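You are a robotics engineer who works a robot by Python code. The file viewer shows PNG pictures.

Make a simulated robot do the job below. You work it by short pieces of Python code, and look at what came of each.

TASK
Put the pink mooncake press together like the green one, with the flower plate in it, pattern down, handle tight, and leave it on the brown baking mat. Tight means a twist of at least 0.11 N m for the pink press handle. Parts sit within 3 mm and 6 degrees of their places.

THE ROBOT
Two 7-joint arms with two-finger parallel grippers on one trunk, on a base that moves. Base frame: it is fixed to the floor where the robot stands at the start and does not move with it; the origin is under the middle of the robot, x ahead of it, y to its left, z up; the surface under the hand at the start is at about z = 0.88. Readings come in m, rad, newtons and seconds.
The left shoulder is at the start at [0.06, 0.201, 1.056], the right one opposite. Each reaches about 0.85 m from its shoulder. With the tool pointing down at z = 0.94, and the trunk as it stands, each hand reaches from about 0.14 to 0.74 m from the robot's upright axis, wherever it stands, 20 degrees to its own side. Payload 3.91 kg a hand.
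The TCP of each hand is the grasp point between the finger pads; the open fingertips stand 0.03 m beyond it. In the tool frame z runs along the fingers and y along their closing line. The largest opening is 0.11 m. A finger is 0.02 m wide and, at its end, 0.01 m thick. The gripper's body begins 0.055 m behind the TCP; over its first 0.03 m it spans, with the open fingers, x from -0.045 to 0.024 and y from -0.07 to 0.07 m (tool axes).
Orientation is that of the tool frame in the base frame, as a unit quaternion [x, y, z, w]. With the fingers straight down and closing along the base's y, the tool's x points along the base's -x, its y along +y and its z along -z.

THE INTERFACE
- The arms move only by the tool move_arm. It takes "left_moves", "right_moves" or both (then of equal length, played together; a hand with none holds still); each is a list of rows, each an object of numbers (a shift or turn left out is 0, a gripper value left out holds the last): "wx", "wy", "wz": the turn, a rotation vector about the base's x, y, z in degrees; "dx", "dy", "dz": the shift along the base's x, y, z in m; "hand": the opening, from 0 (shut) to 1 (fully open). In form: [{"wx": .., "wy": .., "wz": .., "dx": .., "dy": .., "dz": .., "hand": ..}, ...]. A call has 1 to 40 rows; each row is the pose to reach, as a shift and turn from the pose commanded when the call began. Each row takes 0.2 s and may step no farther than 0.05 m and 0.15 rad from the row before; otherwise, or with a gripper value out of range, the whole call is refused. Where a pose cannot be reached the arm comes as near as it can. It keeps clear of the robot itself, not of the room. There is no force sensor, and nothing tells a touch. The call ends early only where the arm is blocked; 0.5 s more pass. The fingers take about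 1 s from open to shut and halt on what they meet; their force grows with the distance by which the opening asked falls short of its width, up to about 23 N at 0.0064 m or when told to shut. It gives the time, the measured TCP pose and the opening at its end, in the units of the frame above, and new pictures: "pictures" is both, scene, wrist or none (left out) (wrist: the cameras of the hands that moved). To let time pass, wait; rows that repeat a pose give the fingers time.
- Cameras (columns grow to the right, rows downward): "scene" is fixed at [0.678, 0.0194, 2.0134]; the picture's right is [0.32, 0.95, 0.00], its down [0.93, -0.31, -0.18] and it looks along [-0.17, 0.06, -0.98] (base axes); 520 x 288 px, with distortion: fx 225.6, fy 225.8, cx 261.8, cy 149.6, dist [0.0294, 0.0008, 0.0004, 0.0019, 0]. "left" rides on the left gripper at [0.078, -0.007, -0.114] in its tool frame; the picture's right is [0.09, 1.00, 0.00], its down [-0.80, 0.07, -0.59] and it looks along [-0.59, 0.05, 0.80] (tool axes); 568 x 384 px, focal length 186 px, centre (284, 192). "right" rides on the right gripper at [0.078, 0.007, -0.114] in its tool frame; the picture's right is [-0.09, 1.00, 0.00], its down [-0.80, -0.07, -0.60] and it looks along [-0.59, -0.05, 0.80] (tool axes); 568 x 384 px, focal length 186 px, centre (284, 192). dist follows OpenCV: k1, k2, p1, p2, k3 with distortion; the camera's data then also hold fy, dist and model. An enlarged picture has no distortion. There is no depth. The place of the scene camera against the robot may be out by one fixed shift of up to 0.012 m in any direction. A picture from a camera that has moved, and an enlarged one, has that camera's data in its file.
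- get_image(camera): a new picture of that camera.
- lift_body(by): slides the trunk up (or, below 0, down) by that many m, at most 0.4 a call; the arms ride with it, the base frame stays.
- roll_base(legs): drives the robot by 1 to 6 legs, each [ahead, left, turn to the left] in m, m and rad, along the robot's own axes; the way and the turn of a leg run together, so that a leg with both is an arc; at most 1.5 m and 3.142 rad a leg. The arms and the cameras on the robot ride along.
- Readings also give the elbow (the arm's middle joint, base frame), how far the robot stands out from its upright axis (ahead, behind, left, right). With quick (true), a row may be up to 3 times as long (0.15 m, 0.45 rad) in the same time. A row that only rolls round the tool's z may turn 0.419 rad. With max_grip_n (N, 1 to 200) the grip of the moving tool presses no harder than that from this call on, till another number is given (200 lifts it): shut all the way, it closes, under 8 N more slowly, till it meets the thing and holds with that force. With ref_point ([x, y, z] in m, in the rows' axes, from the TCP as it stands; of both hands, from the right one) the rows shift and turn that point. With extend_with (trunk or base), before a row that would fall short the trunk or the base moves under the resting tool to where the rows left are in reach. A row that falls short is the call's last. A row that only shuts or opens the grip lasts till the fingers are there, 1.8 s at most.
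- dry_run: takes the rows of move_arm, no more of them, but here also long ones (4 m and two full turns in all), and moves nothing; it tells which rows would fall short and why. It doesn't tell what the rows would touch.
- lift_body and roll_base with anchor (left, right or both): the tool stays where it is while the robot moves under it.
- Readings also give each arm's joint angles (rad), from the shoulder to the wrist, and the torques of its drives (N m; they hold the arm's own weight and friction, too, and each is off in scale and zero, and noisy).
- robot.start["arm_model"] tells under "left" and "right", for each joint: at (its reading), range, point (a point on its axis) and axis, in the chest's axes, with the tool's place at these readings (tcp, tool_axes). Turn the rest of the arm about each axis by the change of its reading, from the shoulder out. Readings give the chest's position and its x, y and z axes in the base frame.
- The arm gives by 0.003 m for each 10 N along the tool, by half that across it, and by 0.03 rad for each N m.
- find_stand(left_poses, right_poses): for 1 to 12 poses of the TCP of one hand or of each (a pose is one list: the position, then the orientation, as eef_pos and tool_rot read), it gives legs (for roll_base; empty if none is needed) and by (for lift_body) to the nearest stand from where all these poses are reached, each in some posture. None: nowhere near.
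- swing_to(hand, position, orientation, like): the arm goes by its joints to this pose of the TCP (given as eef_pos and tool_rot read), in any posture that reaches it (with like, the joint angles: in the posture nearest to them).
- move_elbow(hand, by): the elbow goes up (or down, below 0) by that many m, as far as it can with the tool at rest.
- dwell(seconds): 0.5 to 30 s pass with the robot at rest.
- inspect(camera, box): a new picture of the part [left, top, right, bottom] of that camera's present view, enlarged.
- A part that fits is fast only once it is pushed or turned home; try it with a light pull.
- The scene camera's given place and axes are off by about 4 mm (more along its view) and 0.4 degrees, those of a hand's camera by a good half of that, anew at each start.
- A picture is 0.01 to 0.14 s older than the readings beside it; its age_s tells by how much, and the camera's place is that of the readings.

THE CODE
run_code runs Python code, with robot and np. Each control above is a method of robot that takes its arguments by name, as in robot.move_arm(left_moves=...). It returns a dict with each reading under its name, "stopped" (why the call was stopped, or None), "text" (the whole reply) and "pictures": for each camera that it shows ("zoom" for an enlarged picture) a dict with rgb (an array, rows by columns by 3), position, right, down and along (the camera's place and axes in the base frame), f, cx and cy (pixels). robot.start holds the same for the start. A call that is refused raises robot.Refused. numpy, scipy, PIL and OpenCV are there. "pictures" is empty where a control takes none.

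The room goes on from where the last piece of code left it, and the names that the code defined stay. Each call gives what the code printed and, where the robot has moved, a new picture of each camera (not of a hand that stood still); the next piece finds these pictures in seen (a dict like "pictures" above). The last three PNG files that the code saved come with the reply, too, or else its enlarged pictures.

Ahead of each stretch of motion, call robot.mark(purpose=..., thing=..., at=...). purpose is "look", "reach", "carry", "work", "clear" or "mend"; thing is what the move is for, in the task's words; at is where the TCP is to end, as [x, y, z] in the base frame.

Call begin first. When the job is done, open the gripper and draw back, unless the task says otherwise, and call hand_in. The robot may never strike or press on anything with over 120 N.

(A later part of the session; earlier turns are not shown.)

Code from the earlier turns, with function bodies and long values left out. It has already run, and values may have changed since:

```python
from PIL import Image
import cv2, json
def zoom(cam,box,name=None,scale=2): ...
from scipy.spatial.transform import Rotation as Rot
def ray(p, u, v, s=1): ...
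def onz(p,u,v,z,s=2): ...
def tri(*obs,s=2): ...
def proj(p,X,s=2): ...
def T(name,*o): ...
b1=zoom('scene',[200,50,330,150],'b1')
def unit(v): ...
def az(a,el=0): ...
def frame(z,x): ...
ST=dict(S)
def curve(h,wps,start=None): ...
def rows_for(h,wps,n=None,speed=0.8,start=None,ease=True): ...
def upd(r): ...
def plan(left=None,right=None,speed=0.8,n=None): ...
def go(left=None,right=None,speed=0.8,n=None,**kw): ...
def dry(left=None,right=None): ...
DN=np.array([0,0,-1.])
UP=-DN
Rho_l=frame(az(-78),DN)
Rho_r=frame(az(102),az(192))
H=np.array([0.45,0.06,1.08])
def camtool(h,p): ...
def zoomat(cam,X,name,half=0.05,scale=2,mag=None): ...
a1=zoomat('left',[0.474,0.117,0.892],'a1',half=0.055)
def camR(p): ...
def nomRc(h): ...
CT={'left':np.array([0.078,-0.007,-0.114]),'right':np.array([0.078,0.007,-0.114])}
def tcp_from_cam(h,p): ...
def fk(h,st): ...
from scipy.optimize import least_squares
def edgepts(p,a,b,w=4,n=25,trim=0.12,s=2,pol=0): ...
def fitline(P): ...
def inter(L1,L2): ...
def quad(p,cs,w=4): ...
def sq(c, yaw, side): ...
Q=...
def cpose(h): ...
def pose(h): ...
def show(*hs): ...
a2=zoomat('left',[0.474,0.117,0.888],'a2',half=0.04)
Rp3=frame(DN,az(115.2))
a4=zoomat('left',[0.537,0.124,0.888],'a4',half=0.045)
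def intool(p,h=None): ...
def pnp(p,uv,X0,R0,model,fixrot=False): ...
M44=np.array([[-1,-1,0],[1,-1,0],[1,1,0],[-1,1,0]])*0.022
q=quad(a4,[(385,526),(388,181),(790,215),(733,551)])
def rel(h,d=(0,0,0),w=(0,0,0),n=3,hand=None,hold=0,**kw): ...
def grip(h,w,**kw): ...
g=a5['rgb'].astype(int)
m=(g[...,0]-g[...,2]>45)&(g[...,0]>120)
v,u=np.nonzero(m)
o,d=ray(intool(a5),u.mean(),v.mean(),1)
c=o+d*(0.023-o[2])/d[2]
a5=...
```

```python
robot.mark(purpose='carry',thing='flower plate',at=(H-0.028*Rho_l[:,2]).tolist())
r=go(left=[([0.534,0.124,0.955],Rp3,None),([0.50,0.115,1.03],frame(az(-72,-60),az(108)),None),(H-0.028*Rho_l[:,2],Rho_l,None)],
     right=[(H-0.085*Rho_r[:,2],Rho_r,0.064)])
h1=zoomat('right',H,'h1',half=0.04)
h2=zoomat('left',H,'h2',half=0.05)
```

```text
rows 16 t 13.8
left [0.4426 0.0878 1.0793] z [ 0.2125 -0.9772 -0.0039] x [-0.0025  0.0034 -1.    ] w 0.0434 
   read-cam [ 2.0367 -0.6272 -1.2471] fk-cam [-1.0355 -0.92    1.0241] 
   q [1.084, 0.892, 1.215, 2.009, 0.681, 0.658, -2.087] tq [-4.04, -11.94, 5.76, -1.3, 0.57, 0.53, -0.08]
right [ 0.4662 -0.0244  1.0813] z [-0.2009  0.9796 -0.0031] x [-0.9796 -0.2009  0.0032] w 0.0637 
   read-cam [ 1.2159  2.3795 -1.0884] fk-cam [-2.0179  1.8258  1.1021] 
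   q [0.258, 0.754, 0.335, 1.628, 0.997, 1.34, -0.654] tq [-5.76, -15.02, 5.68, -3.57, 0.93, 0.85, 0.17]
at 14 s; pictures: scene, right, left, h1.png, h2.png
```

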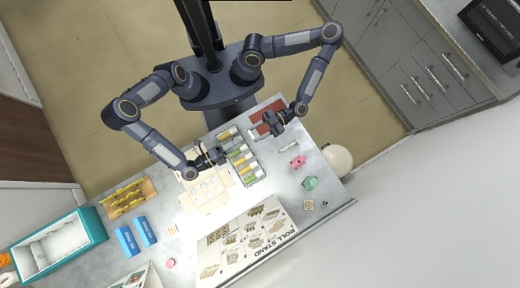

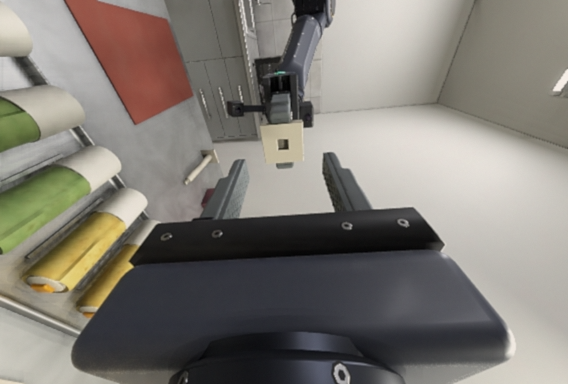

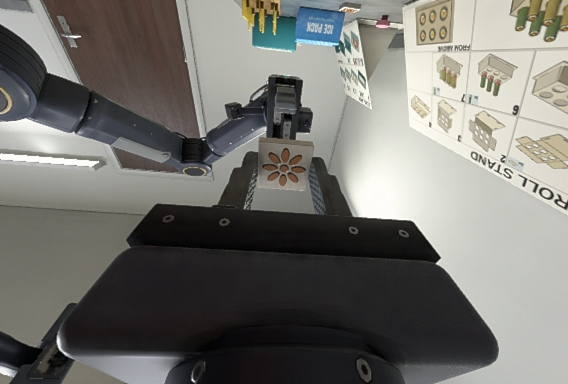

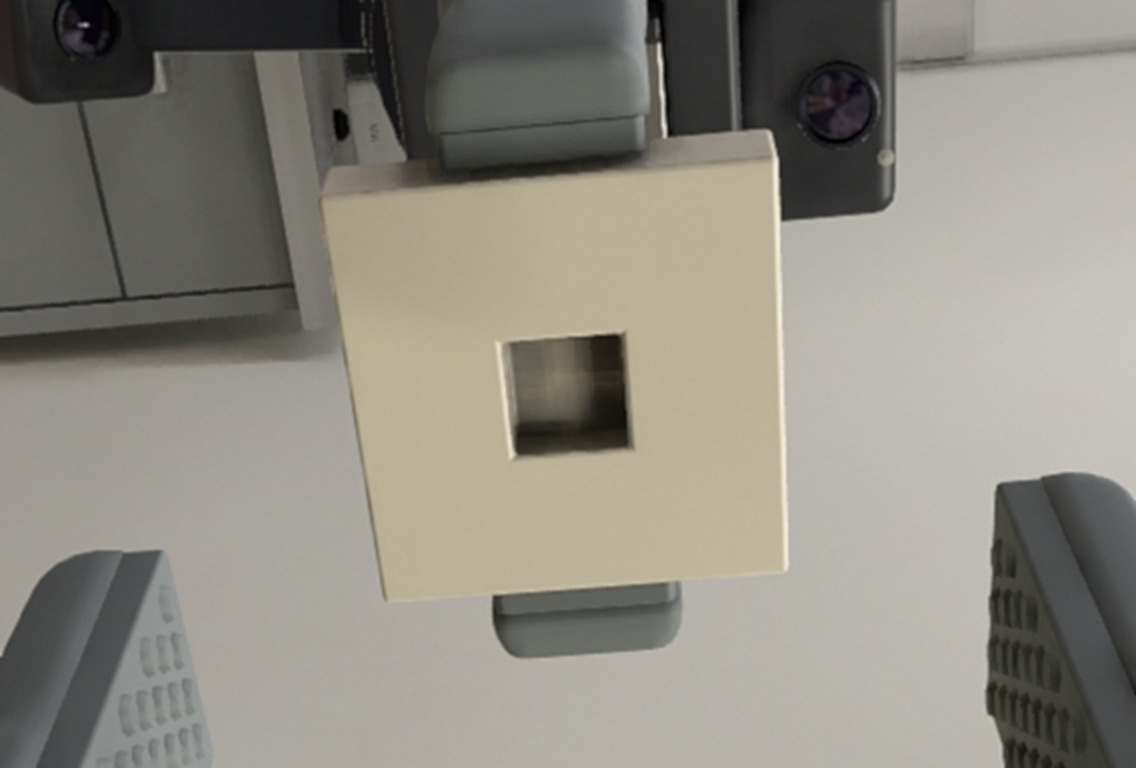

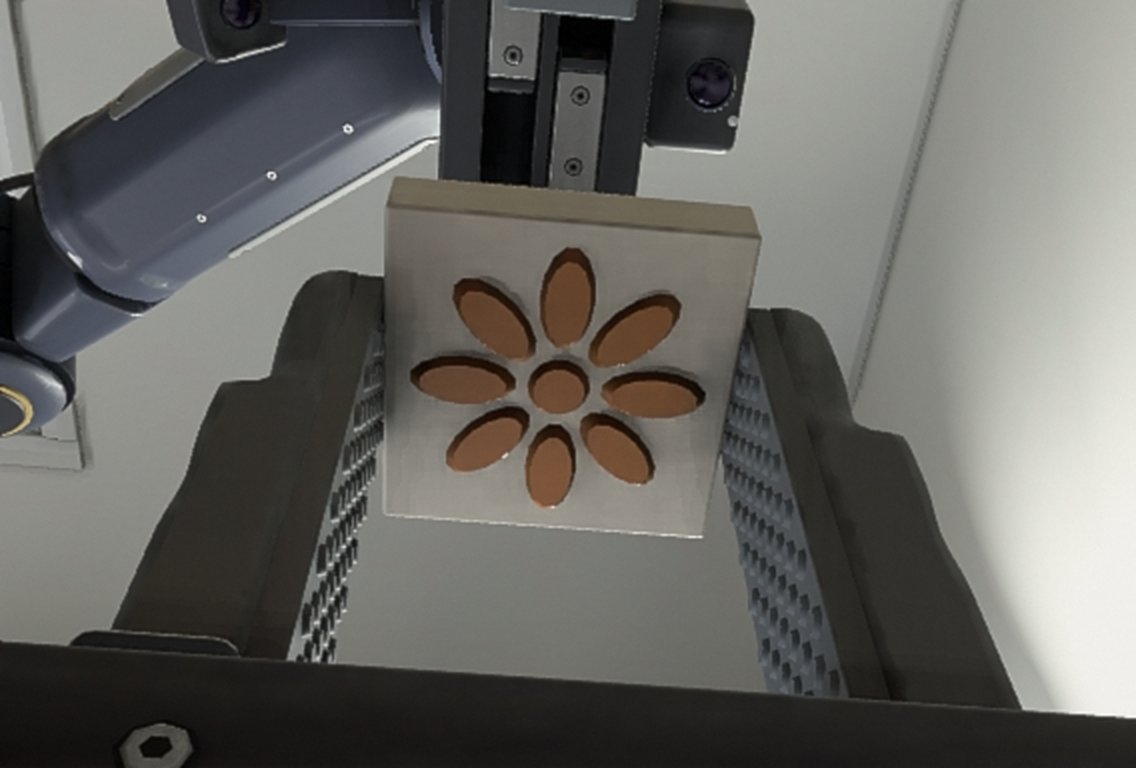

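```python
q=quad(h1,[(386,602),(321,199),(777,157),(788,570)]); print(q)
Xp,Rp,e=pnp(intool(h1),q,[0,0,0.08],np.eye(3),M44); print(Xp,Rot.from_matrix(Rp).as_rotvec(degrees=True),e)
def onplane(p,uv,X,n):
    o,d=ray(p,*uv,2); return o+d*((X-o)@n)/(d@n)
for cs in [[(510,461),(496,341),(627,330),(635,450)]]:
    print('socket',[(Rp.T@(onplane(intool(h1),c,Xp,Rp[:,2])-Xp)*1000).round(2) for c in cs])
for uv,sg in [((163,551),-1),((997,484),1)]:
    o,d=ray(intool(h1),*uv,2); print('tip at y',o+d*(sg*(0.0637/2+0.0015)-o[1])/d[1],' at z',o+d*(0.03-o[2])/d[2])
q2=quad(h2,[(385,514),(386,206),(761,238),(703,538)]); X2,R2,e=pnp(intool(h2),q2,[0,0,0.03],np.eye(3),M44); print('left',X2,Rot.from_matrix(R2).as_rotvec(degrees=True),e)
k1=zoomat('left',[0.845,-0.473,0.895],'k1',half=0.04)
h1z=zoomat('right',H,'h1z',mag=10)
```

```text
line rms [1.32 1.02 0.26 0.14]
[[384.8503 602.9563]
 [321.5273 193.6013]
 [777.6548 158.9908]
 [788.8139 572.401 ]]
[-0.0005 -0.001   0.0809] [-0.4295 -0.119   0.2852] 1.5647588898729055
socket [array([-6.68, -6.67, -0.  ]), array([ 6.26, -6.75, -0.  ]), array([6.34, 6.48, 0.  ]), array([-6.49,  6.44, -0.  ])]
tip at y [ 0.0079 -0.0334  0.0342]  at z [ 0.0099 -0.0322  0.03  ]
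tip at y [0.0107 0.0334 0.0282]  at z [0.0099 0.0337 0.03  ]
  line rms [1.15 0.12 0.68 0.24]
left [ 0.0003 -0.0004  0.0257] [0.4096 0.7421 0.2727] 2.1945440743131712
at 14 s; pictures: k1.png, h1z.png
```

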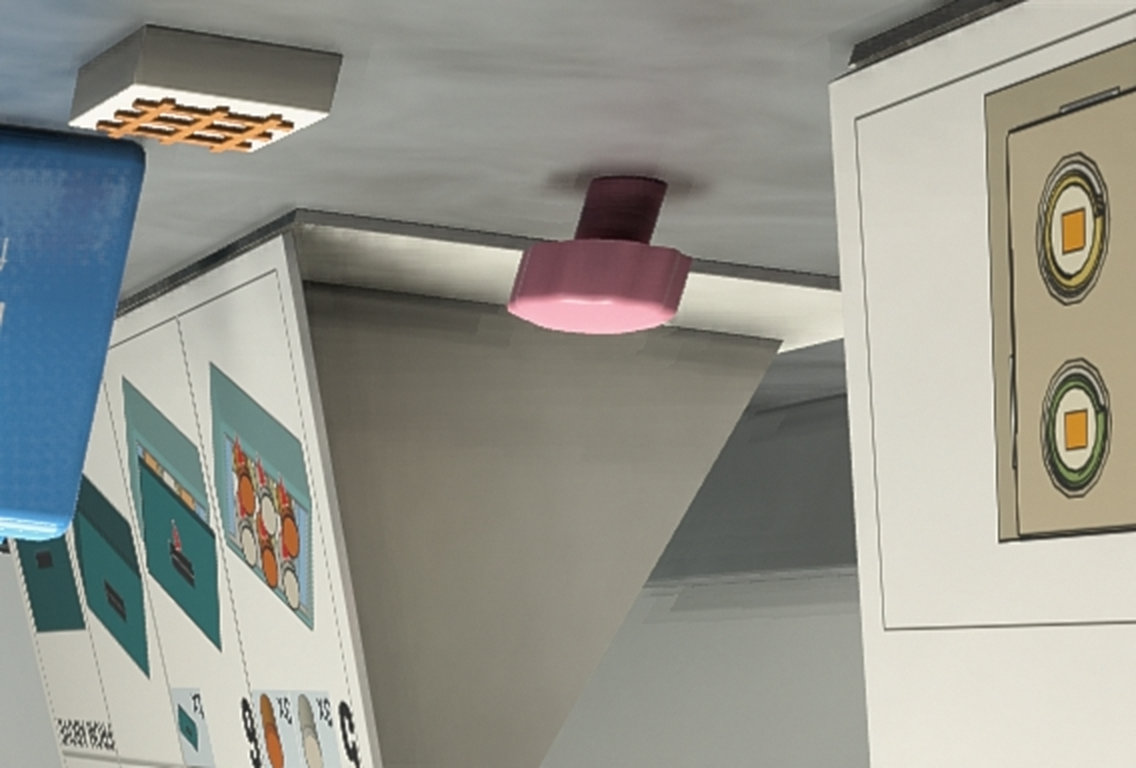

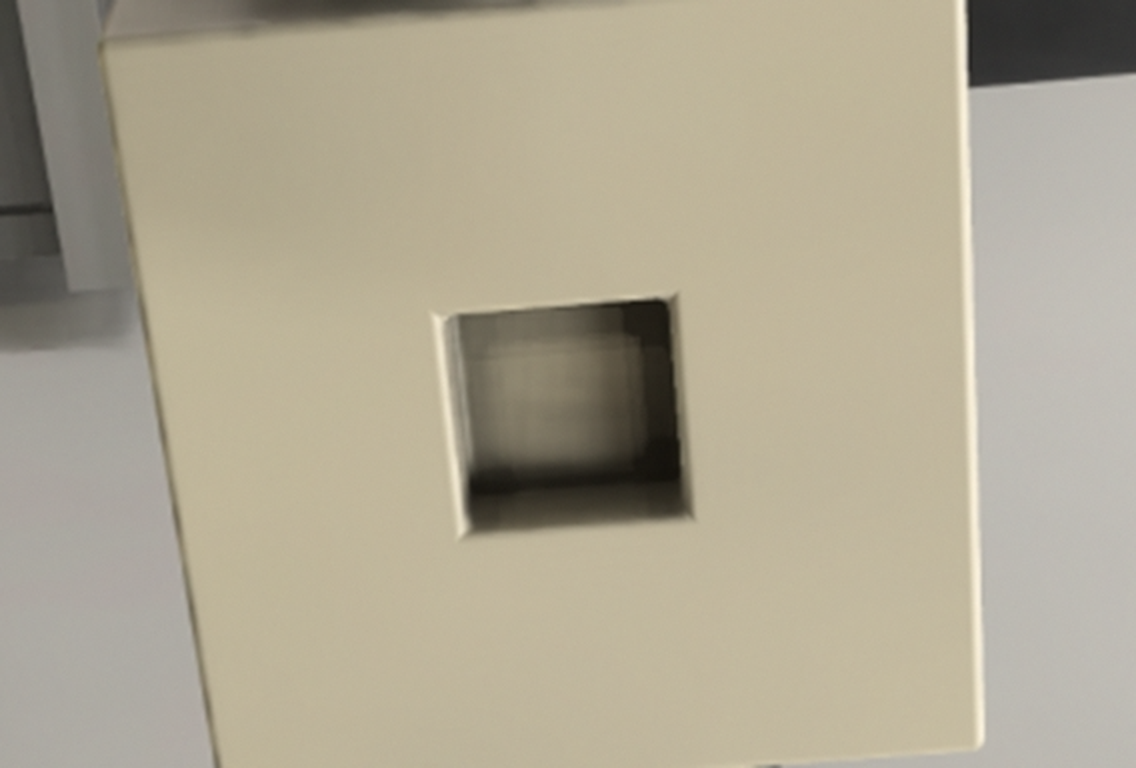

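```python
Pr,Rr=pose('right')
d=Rr@np.array([-0.0005,-0.0015,0.0584])
robot.mark(purpose='reach',thing='flower plate',at=(Pr+d).tolist())
rel('right',d,n=6)
h3=zoomat('right',H,'h3',half=0.045); h4=zoomat('left',H,'h4',half=0.045); show('right')
```

```text
right [0.4566 0.0331 1.0783] z [-0.2004  0.9797 -0.004 ] x [-0.9797 -0.2004  0.0031] w 0.0637 
   read-cam [-1.553   3.7134  0.3934] fk-cam [-3.134   2.5594  2.4341] 
   q [0.169, 0.792, 0.379, 1.669, 1.059, 1.201, -0.688] tq [-5.47, -14.86, 5.98, -3.17, 0.92, 0.84, 0.13]
at 15 s; pictures: scene, right, h3.png, h4.png
```

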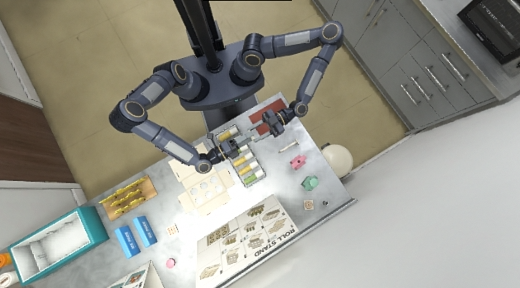

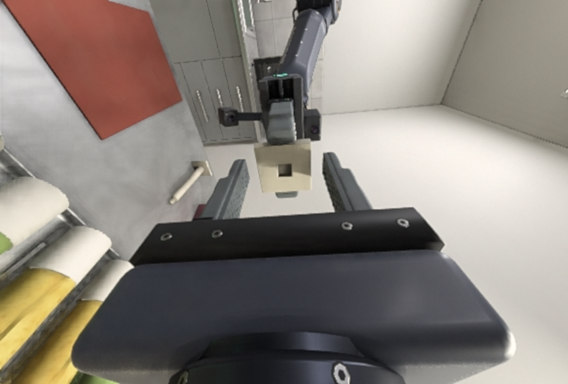

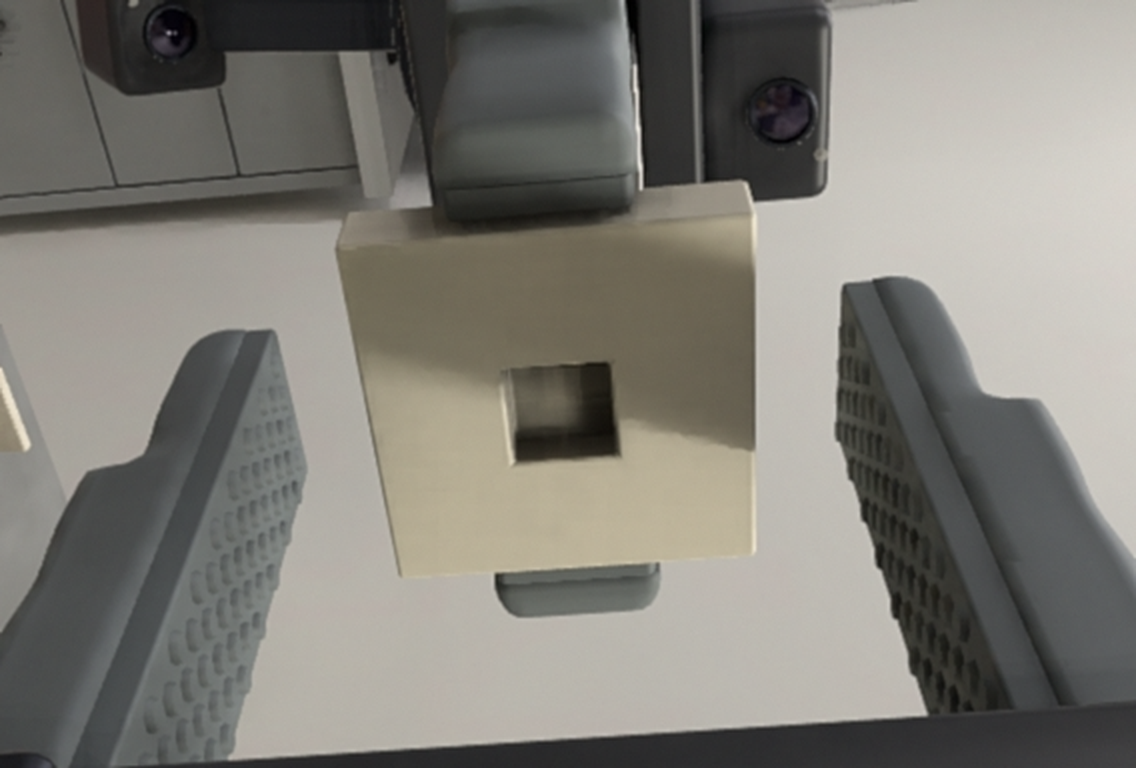

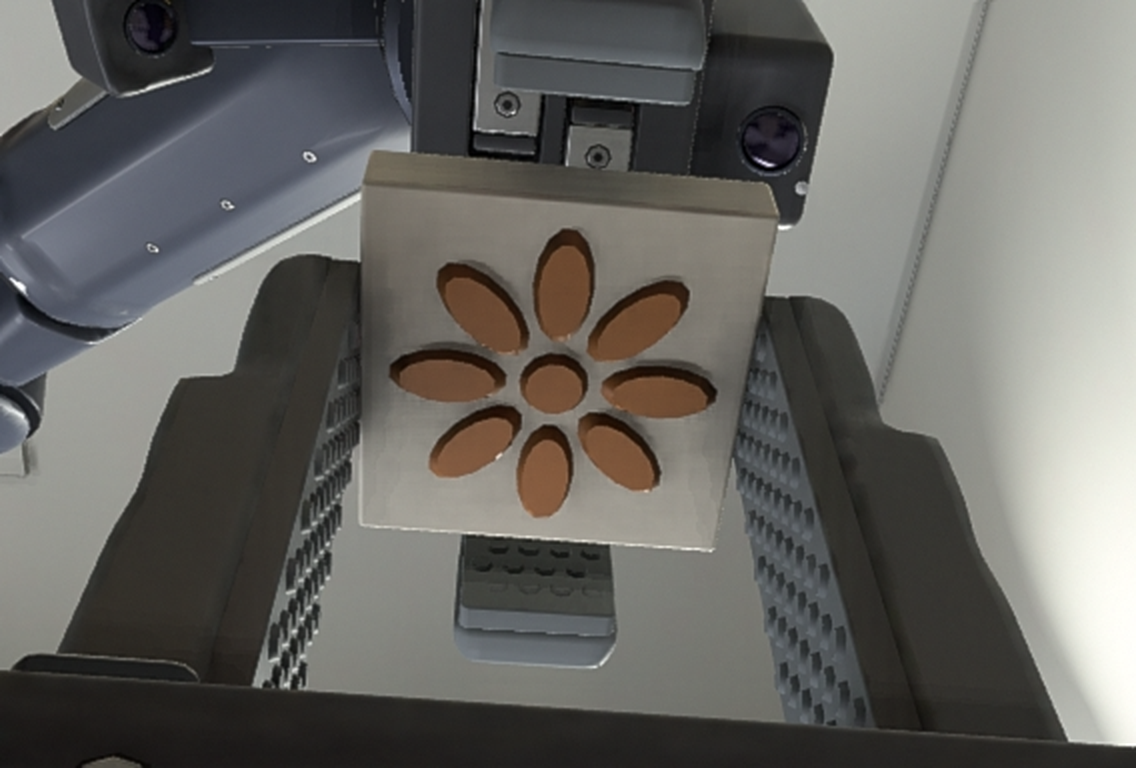

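```python
grip('right',0)
h5=zoomat('left',H,'h5',half=0.045)
if 0.040<ST['right_width']<0.046:
    robot.mark(purpose='clear',thing='flower plate',at=pose('left')[0].tolist())
    grip('left',0.058)
h6=zoomat('right',H,'h6',half=0.045)
```

```text
right width 0.0433 t 16.7
left width 0.0583 t 17.5
at 18 s; pictures: scene, right, left, h5.png, h6.png
```

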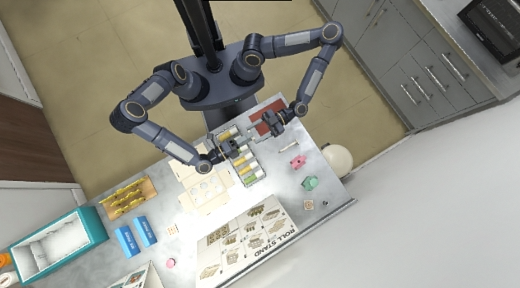

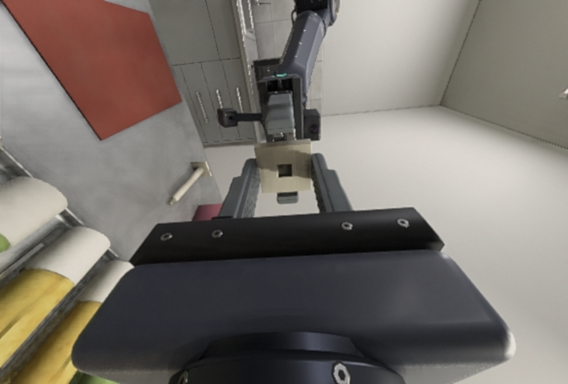

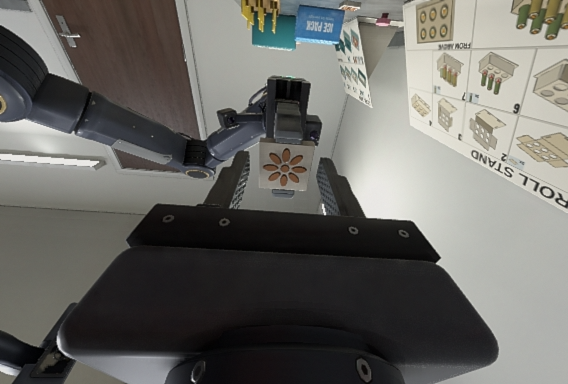

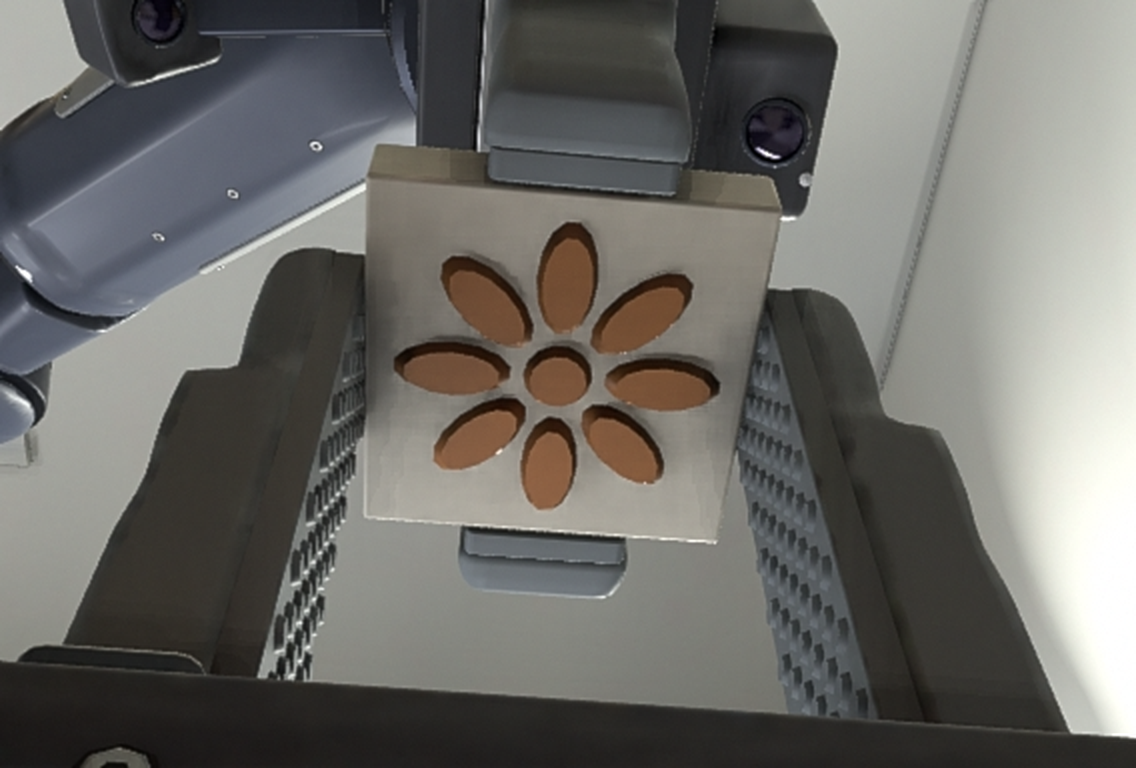

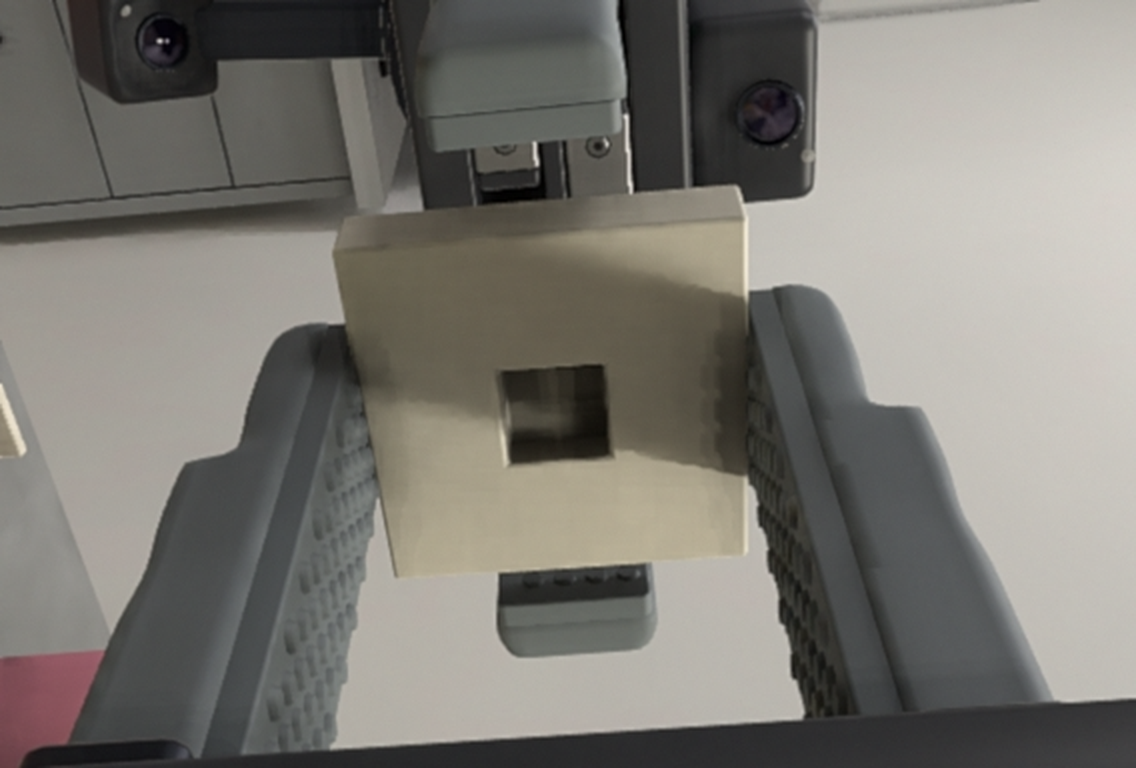

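```python
q=quad(h6,[(396,577),(334,253),(747,219),(746,553)]); Xp,Rp,e=pnp(intool(h6),q,[0,0,0.03],np.eye(3),M44); print(Xp,Rot.from_matrix(Rp).as_rotvec(degrees=True),e)
MAT=np.array([0.333,0.192,0.881])
Rmat=frame(DN,az(192))
Pl,Rl=pose('left'); Pr,Rr=pose('right')
robot.mark(purpose='carry',thing='flower plate',at=[0.333,0.192,0.915])
L=[(Pl-0.05*Rl[:,2],Rl,None),([0.46,0.235,1.08],frame(az(-78,-40),az(102,-50)),0.04),([0.50,0.30,1.04],frame(DN,az(102)),0.04)]
Rw=[(Pr+[-0.002,-0.008,-0.003],frame(az(102,-10),az(192)),None),([0.40,0.06,1.03],frame(az(102,-60),az(192)),None),([0.338,0.18,0.965],Rmat,None),([0.333,0.192,0.926],Rmat,None)]
dry(left=L,right=Rw)
r=go(left=L,right=Rw)
m1=zoomat('right',MAT,'m1',half=0.09); m2=zoomat('left',MAT+[0,0,0.02],'m2',half=0.05)
```

```text
line rms [1.89 1.41 2.19 1.32]
[0.0004 0.0008 0.0217] [-0.5154  0.3806 -0.0787] 0.7102767820022962
Traceback (most recent call last):
  File "code24", line 9, in <module>
    dry(left=L,right=Rw)
    ~~~^^^^^^^^^^^^^^^^^
  File "code9", line 69, in dry
    print(robot.dry_run(**a)['text'])
          ~~~~~~~~~~~~~^^^^^
Refused: give rows for one hand, or as many for the one as for the other
at 18 s; pictures: none, as the robot has not moved
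```

```python
dry(left=L); dry(right=Rw)
r=go(left=L,right=Rw)
m1=zoomat('right',MAT,'m1',half=0.09); m2=zoomat('left',MAT+[0,0,0.02],'m2',half=0.05)
```

```text
every row is in reach
right hand would fall short: row 3, 4 (row 3: the arm would meet the other arm; short by 0.022 m and 0.07 rad; the last pose is in reach with the trunk moved by -0.05 m; with extend_with the robot looks for a place from which the rows are in reach)
rows 16 t 21.7
left [0.5009 0.3006 1.039 ] z [-0.0016 -0.0014 -1.    ] x [-0.2125  0.9772 -0.001 ] w 0.04 
   read-cam [ 0.7673 -0.3108 -0.1665] fk-cam [-1.3324  0.467  -0.3616] 
   q [0.478, 0.501, 0.614, 1.443, -0.648, 1.363, -1.11] tq [-4.63, -14.7, 3.69, -4.81, 0.01, 0.02, -0.03]
right [0.3316 0.1898 0.9284] z [ 0.0005 -0.0048 -1.    ] x [-0.9772 -0.2121  0.0006] w 0.0433 
   read-cam [-0.5645  2.0483 -0.2915] fk-cam [-2.6264  2.7477  0.3916] 
   q [-1.093, 1.009, -0.183, 1.471, -0.052, 0.962, 0.792] tq [-3.43, -16.4, 1.42, -5.09, 0.07, 0.13, 0.09]
at 22 s; pictures: scene, right, left, m1.png, m2.png
```

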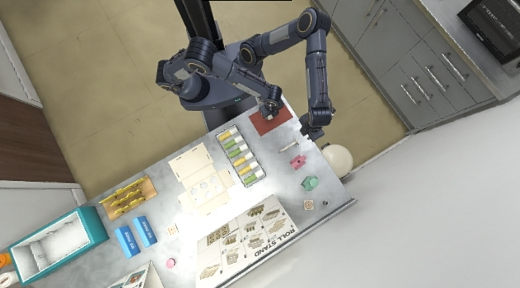

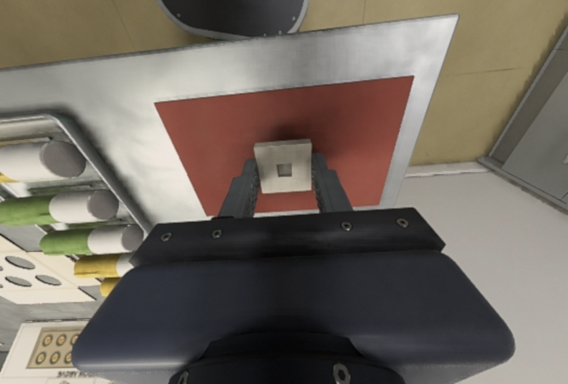

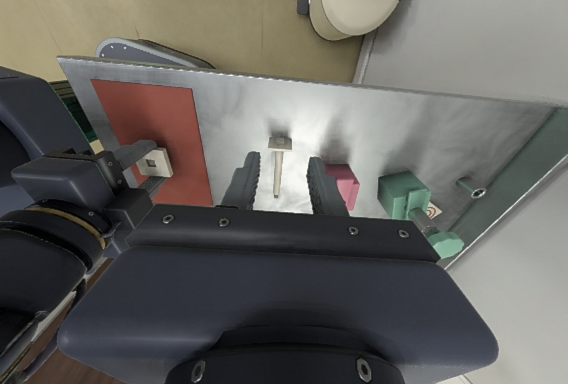

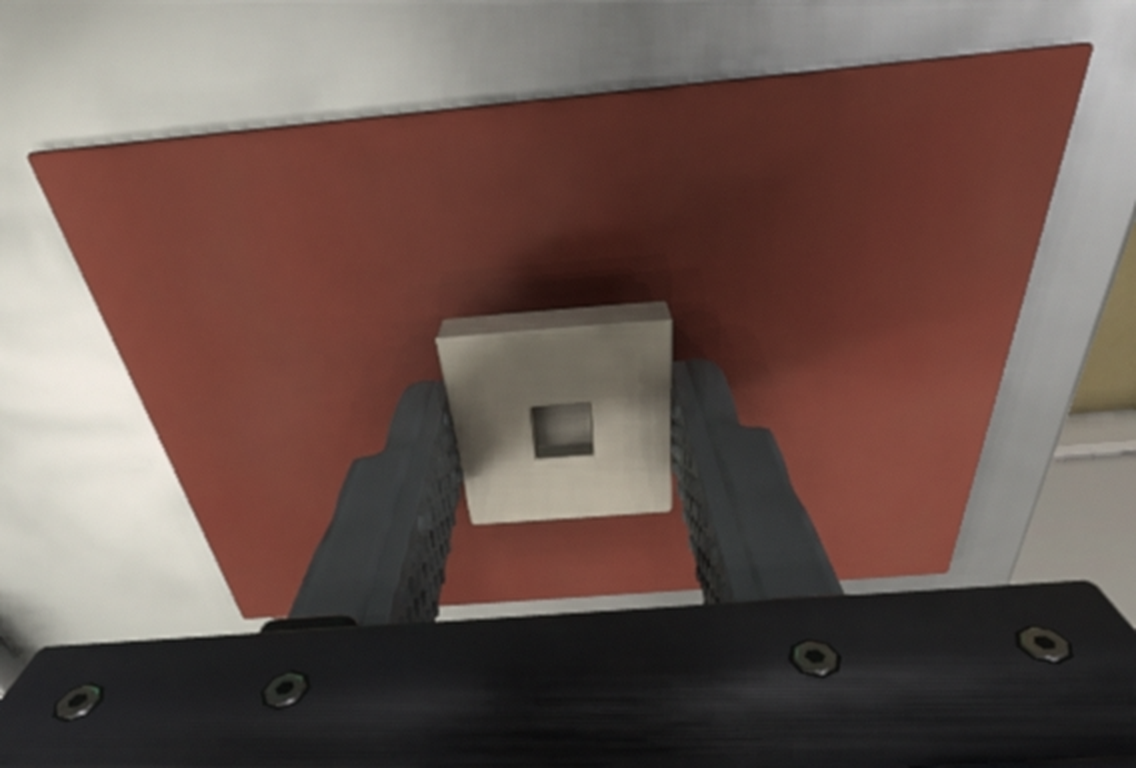

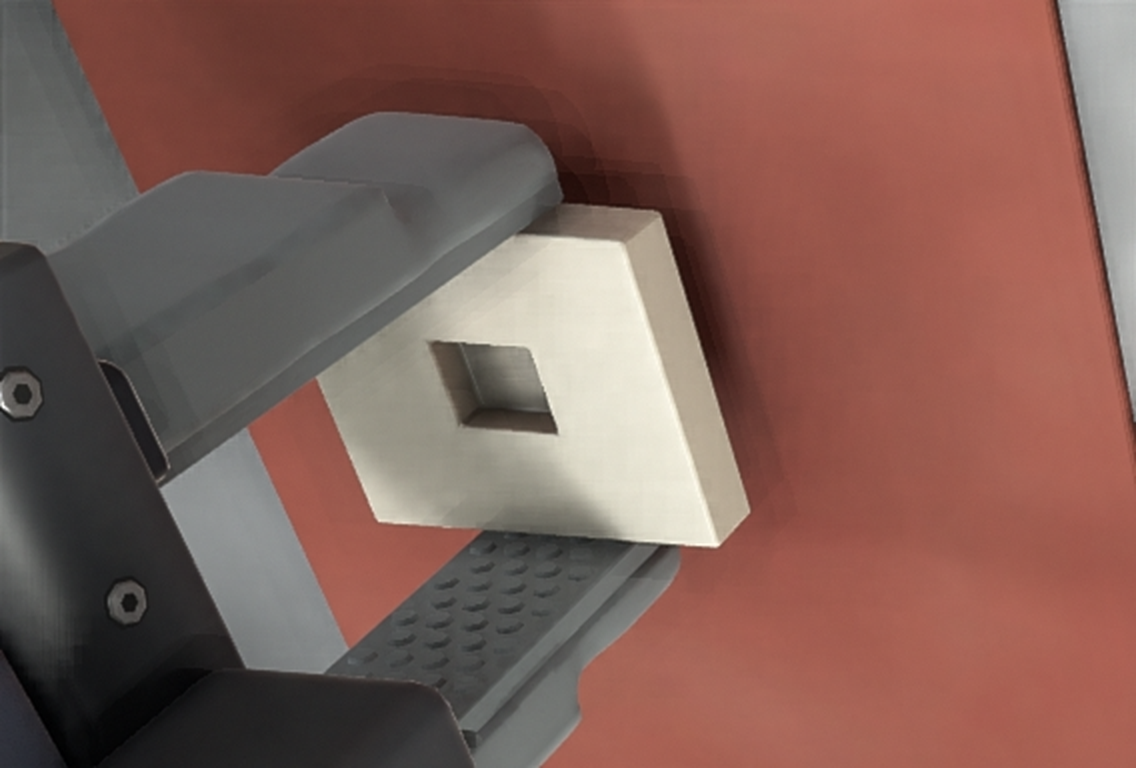

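```python
sm=zoom('scene',[245,95,305,143],None)
qm=quad(m1,[(243,618),(28,156),(1093,44),(948,573)],w=5); print(qm)
qb=np.array([onz(b1,*inter(fitline(edgepts(b1,(424,384),(611,276),3)),fitline(edgepts(b1,a_,b_,3))),0.881) for a_,b_ in [((424,384),(496,499)),((611,276),(645,328))]]); print('mat length',np.linalg.norm(qb[0]-qb[1]))
for z in [0.879,0.881,0.883]:
    X=np.array([onz(m1,*c,z) for c in qm]); print(z,X.mean(0),[round(np.linalg.norm(X[i]-X[(i+1)%4]),4) for i in range(4)])
g1=zoomat('left',[0.712,0.246,0.95],'g1',half=0.075); g2=zoomat('left',[0.825,0.295,0.90],'g2',half=0.04); g3=zoomat('left',[0.508,0.25,0.895],'g3',half=0.05)
```

```text
line rms [0.12 0.11 0.08 1.35]
[[ 244.4368  621.3481]
 [  24.0675  152.0048]
 [1094.7463   40.5174]
 [ 947.8146  571.4321]]
mat length 0.20255937658476517
0.879 [0.3378 0.192  0.879 ] [np.float64(0.1286), np.float64(0.2043), np.float64(0.127), np.float64(0.2041)]
0.881 [0.3368 0.1919 0.881 ] [np.float64(0.127), np.float64(0.2018), np.float64(0.1255), np.float64(0.2016)]
0.883 [0.3357 0.1917 0.883 ] [np.float64(0.1255), np.float64(0.1993), np.float64(0.1239), np.float64(0.1991)]
at 22 s; pictures: g1.png, g2.png, g3.png
```

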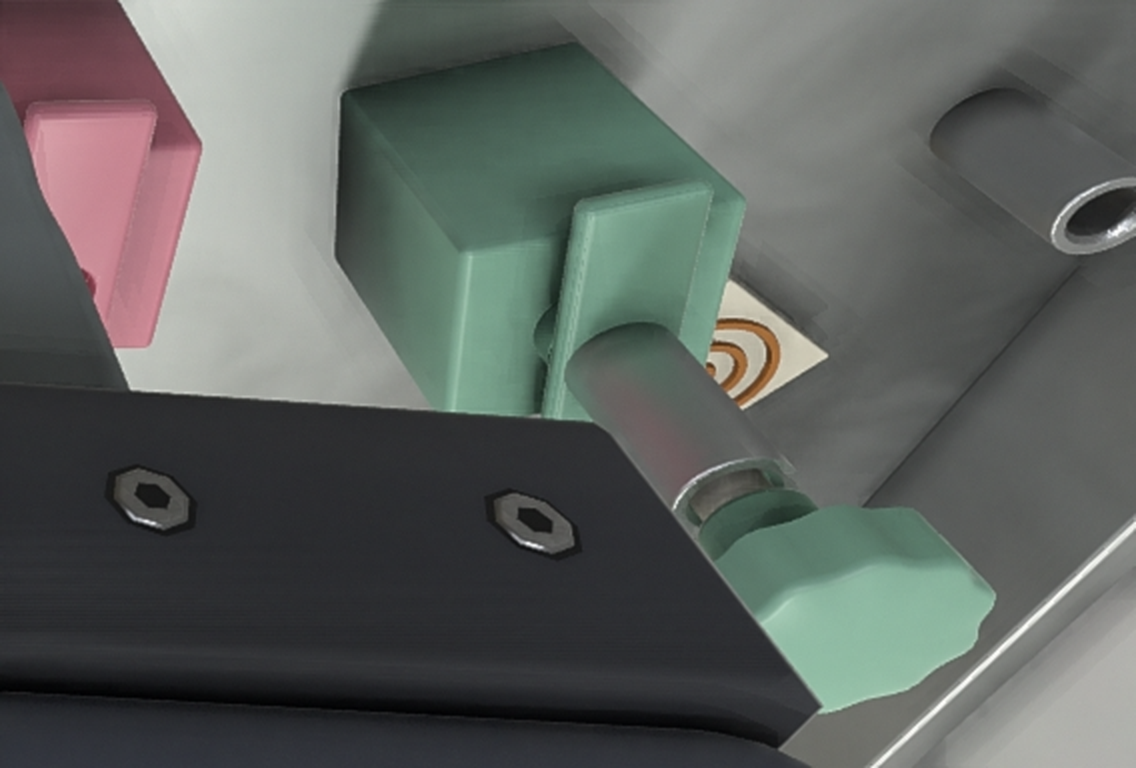

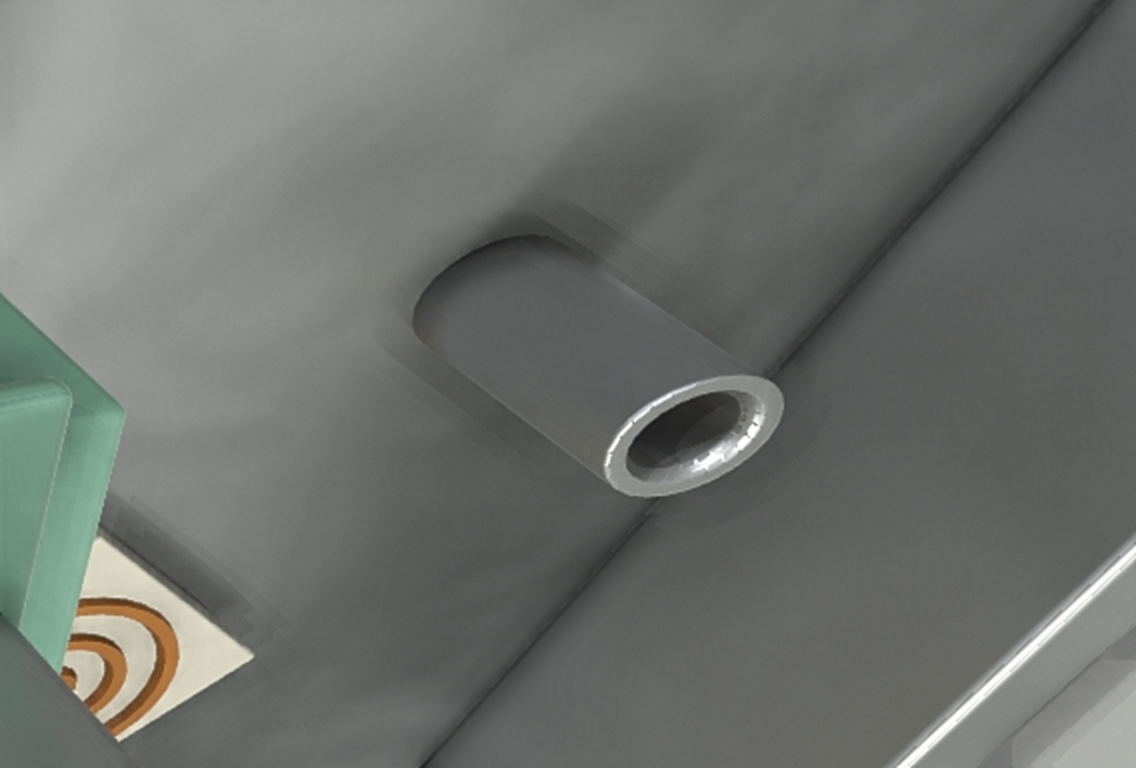

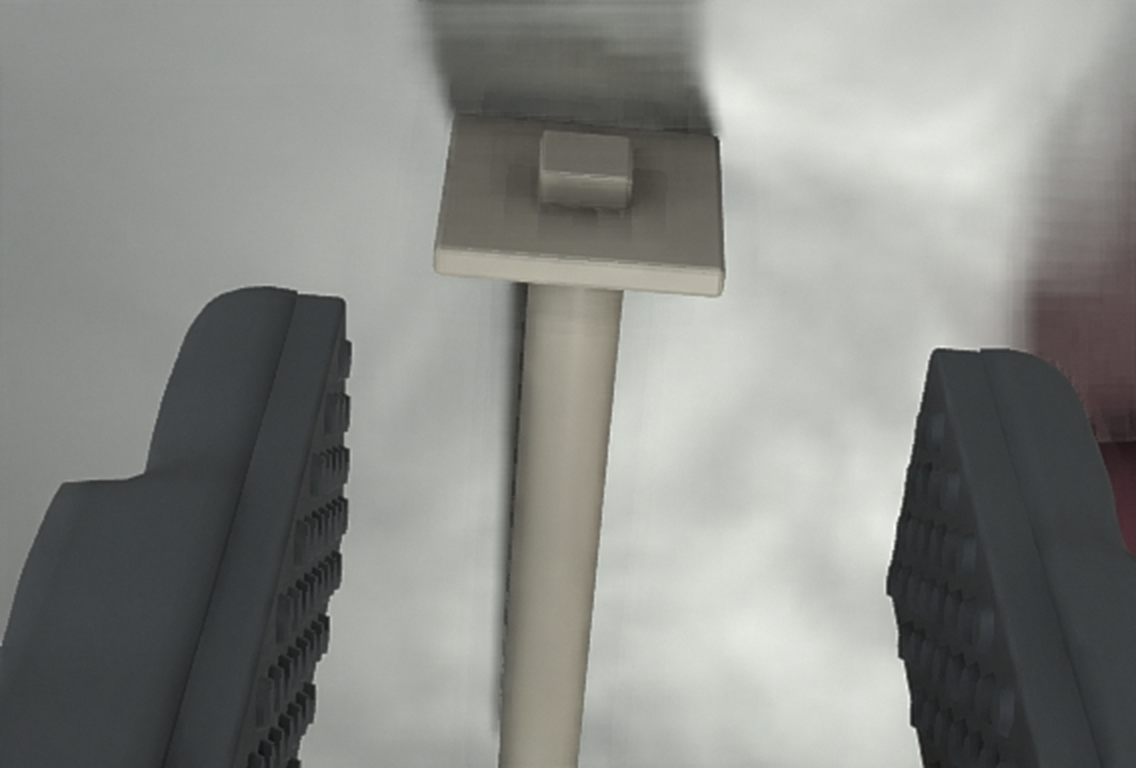

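```python
rel('right',[0,0,-0.0155],n=4); show('right')
m3=zoomat('left',MAT+[0,0,0.01],'m3',half=0.05); m4=zoomat('right',MAT,'m4',half=0.09)
```

```text
right [0.3306 0.1904 0.9135] z [ 0.0026 -0.0023 -1.    ] x [-0.9771 -0.213  -0.0021] w 0.0433 
   read-cam [1.702  2.3901 0.9195] fk-cam [-1.2515  2.1039  1.4916] 
   q [-1.087, 1.033, -0.182, 1.48, -0.052, 0.927, 0.792] tq [-3.25, -14.58, 0.85, -3.64, -0.06, 0.41, 0.09]
at 23 s; pictures: scene, right, m3.png, m4.png
```

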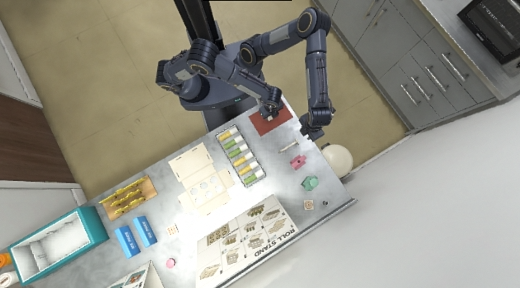

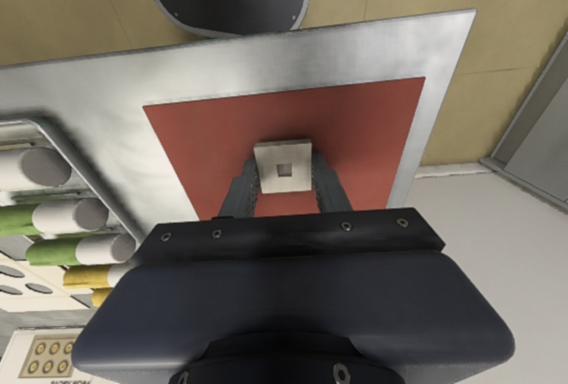

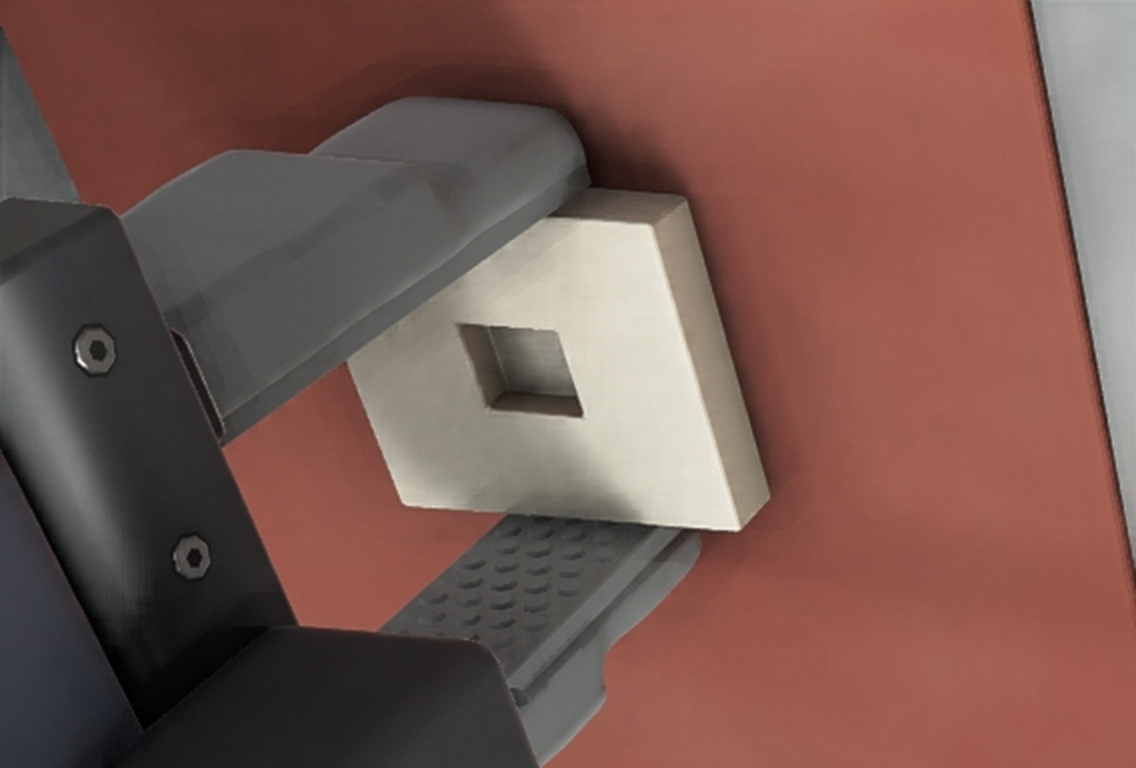

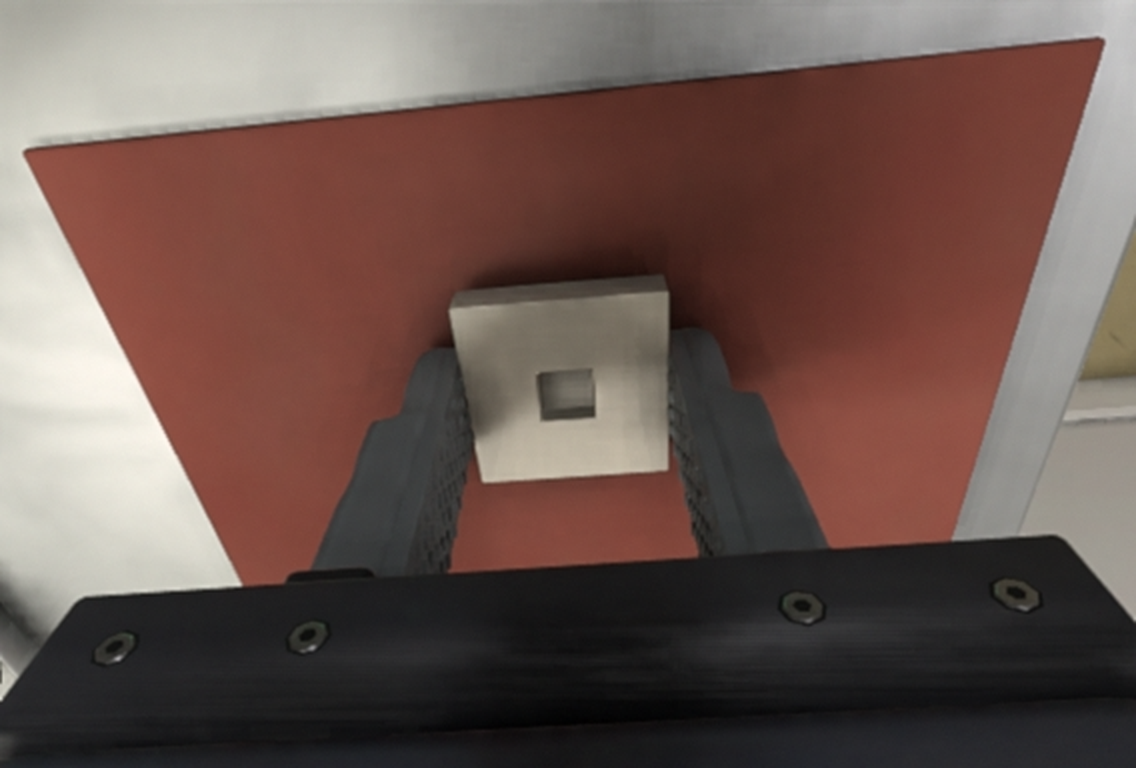

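```python
def silh(p,A,B,r):
    """two silhouette segments of a cylinder"""
    ax=unit(B-A); v=p['position']-A; v=v-ax*(v@ax); D=np.linalg.norm(v); v/=D; w=np.cross(ax,v)
    c=r/D; s_=np.sqrt(1-c*c)
    return [(A+r*(c*v+k*s_*w),B+r*(c*v+k*s_*w)) for k in(1,-1)]
def fitmodel(views,x0,ws=(8,4,2.5),prior=None,n=15,scale=None):
    """views: list of (picture, fn(x,picture)->list of 3D segments)"""
    x=np.array(x0,float)
    for w in ws:
        obs=[]
        for p,fn in views:
            obs.append([edgepts(p,*proj(p,np.array(sg)),w=w,n=n) for sg in fn(x,p)])
        def res(x):
            out=[]
            for (p,fn),ob in zip(views,obs):
                for sg,P in zip(fn(x,p),ob):
                    a,b=proj(p,np.array(sg)); t=unit(b-a); out.append((P-a)@np.array([-t[1],t[0]]))
            if prior: out.append(prior(x))
            return np.concatenate(out)
        s=least_squares(res,x,loss='soft_l1',f_scale=0.7,x_scale='jac'); x=s.x
    print('fit rms px',np.sqrt(np.mean(s.fun**2)).round(2))
    return x
def overlay(p,segs,name,pts=(),crop=None):
    im=cv2.resize(p['rgb'],None,fx=2,fy=2,interpolation=cv2.INTER_CUBIC).copy()
    for sg in segs:
        P=proj(p,np.array(sg)); cv2.polylines(im,[np.round(P*16).astype(np.int32)],False,(0,255,255),1,cv2.LINE_AA,4)
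    for X in pts:
        a=proj(p,X); cv2.circle(im,tuple(int(k) for k in np.round(a*16)),48,(255,0,0),1,cv2.LINE_AA,4)
    Image.fromarray(im).save(name+'.png')
def circ(c,ax,r,n=48):
    ax=unit(ax); e=unit(np.cross(ax,[0.3,0.5,0.1])); f=np.cross(ax,e); a=np.linspace(0,2*np.pi,n+1)[:,None]
    return np.array(c)+r*(np.cos(a)*e+np.sin(a)*f)
# plunger frame: origin centre of head's underside (boss side), z toward the tip
def plg(x,R0): return x[:3],Rot.from_rotvec(x[3:6]).as_matrix()@R0
R0p=frame(-az(102.2,6.5),UP)   # x = up, y = z cross x
print(R0p)
def segs_g3(x,p):
    O,R=plg(x,R0p); S_,T_,B_,Hb,r_=x[6:11]; h=S_/2;b=B_/2
    W=lambda *v:O+R@np.array(v)
    return [(W(h,-h,T_),W(h,h,T_)),(W(h,-h,0),W(h,h,0)),(W(h,h,0),W(-h,h,0)),(W(h,-h,0),W(-h,-h,0)),(W(-h,-h,0),W(-h,h,0)),
            (W(b,b,-Hb),W(-b,b,-Hb)),(W(b,-b,-Hb),W(-b,-b,-Hb)),(W(b,-b,-Hb),W(b,b,-Hb)),(W(-b,-b,-Hb),W(-b,b,-Hb))]+silh(p,W(0,0,0.015),W(0,0,0.075),r_)
Mh=np.array([[-1,-1,0],[1,-1,0],[1,1,0],[-1,1,0]])*0.017
for order in ([(454,114),(434,250),(724,270),(718,134)],[(718,134),(724,270),(434,250),(454,114)]):
    O,R,e=pnp(g3,np.array(order),[0.503,0.274,0.896],R0p,Mh); print(O,R[:,2],e)
    if e<5: Ob,Rb=O,R
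x0=np.r_[Ob,Rot.from_matrix(Rb@R0p.T).as_rotvec(),0.034,0.004,0.011,0.005,0.006]
def pri(x):
    O,R=plg(x,R0p); return np.array([(x[6]-0.034)/1e-5,R[2,1]/0.002,(R[2,2]+0.115)/0.01])
xg=fitmodel([(g3,segs_g3)],x0,prior=pri); O,R=plg(xg,R0p); print(O,R[:,2],xg[6:]*1000,'bottom edge z',(O-0.017*R[:,0])[2])
overlay(g3,segs_g3(xg,g3),'ov')
```

```text
[[ 0.0239 -0.9774  0.21  ]
 [-0.1106 -0.2113 -0.9711]
 [ 0.9936  0.     -0.1132]]
[0.503  0.2734 0.8907] [ 0.1369 -0.6178  0.7743] 16.697924748220657
[0.5025 0.2757 0.8941] [ 0.2234 -0.9678 -0.1159] 0.28417367376755465
fit rms px 1.02
[0.5024 0.2761 0.8967] [ 0.2118 -0.9745 -0.0739] [34.      3.3208 11.0666  5.2395  5.962 ] bottom edge z 0.8796965444661842
at 23 s; pictures: ov.png
```

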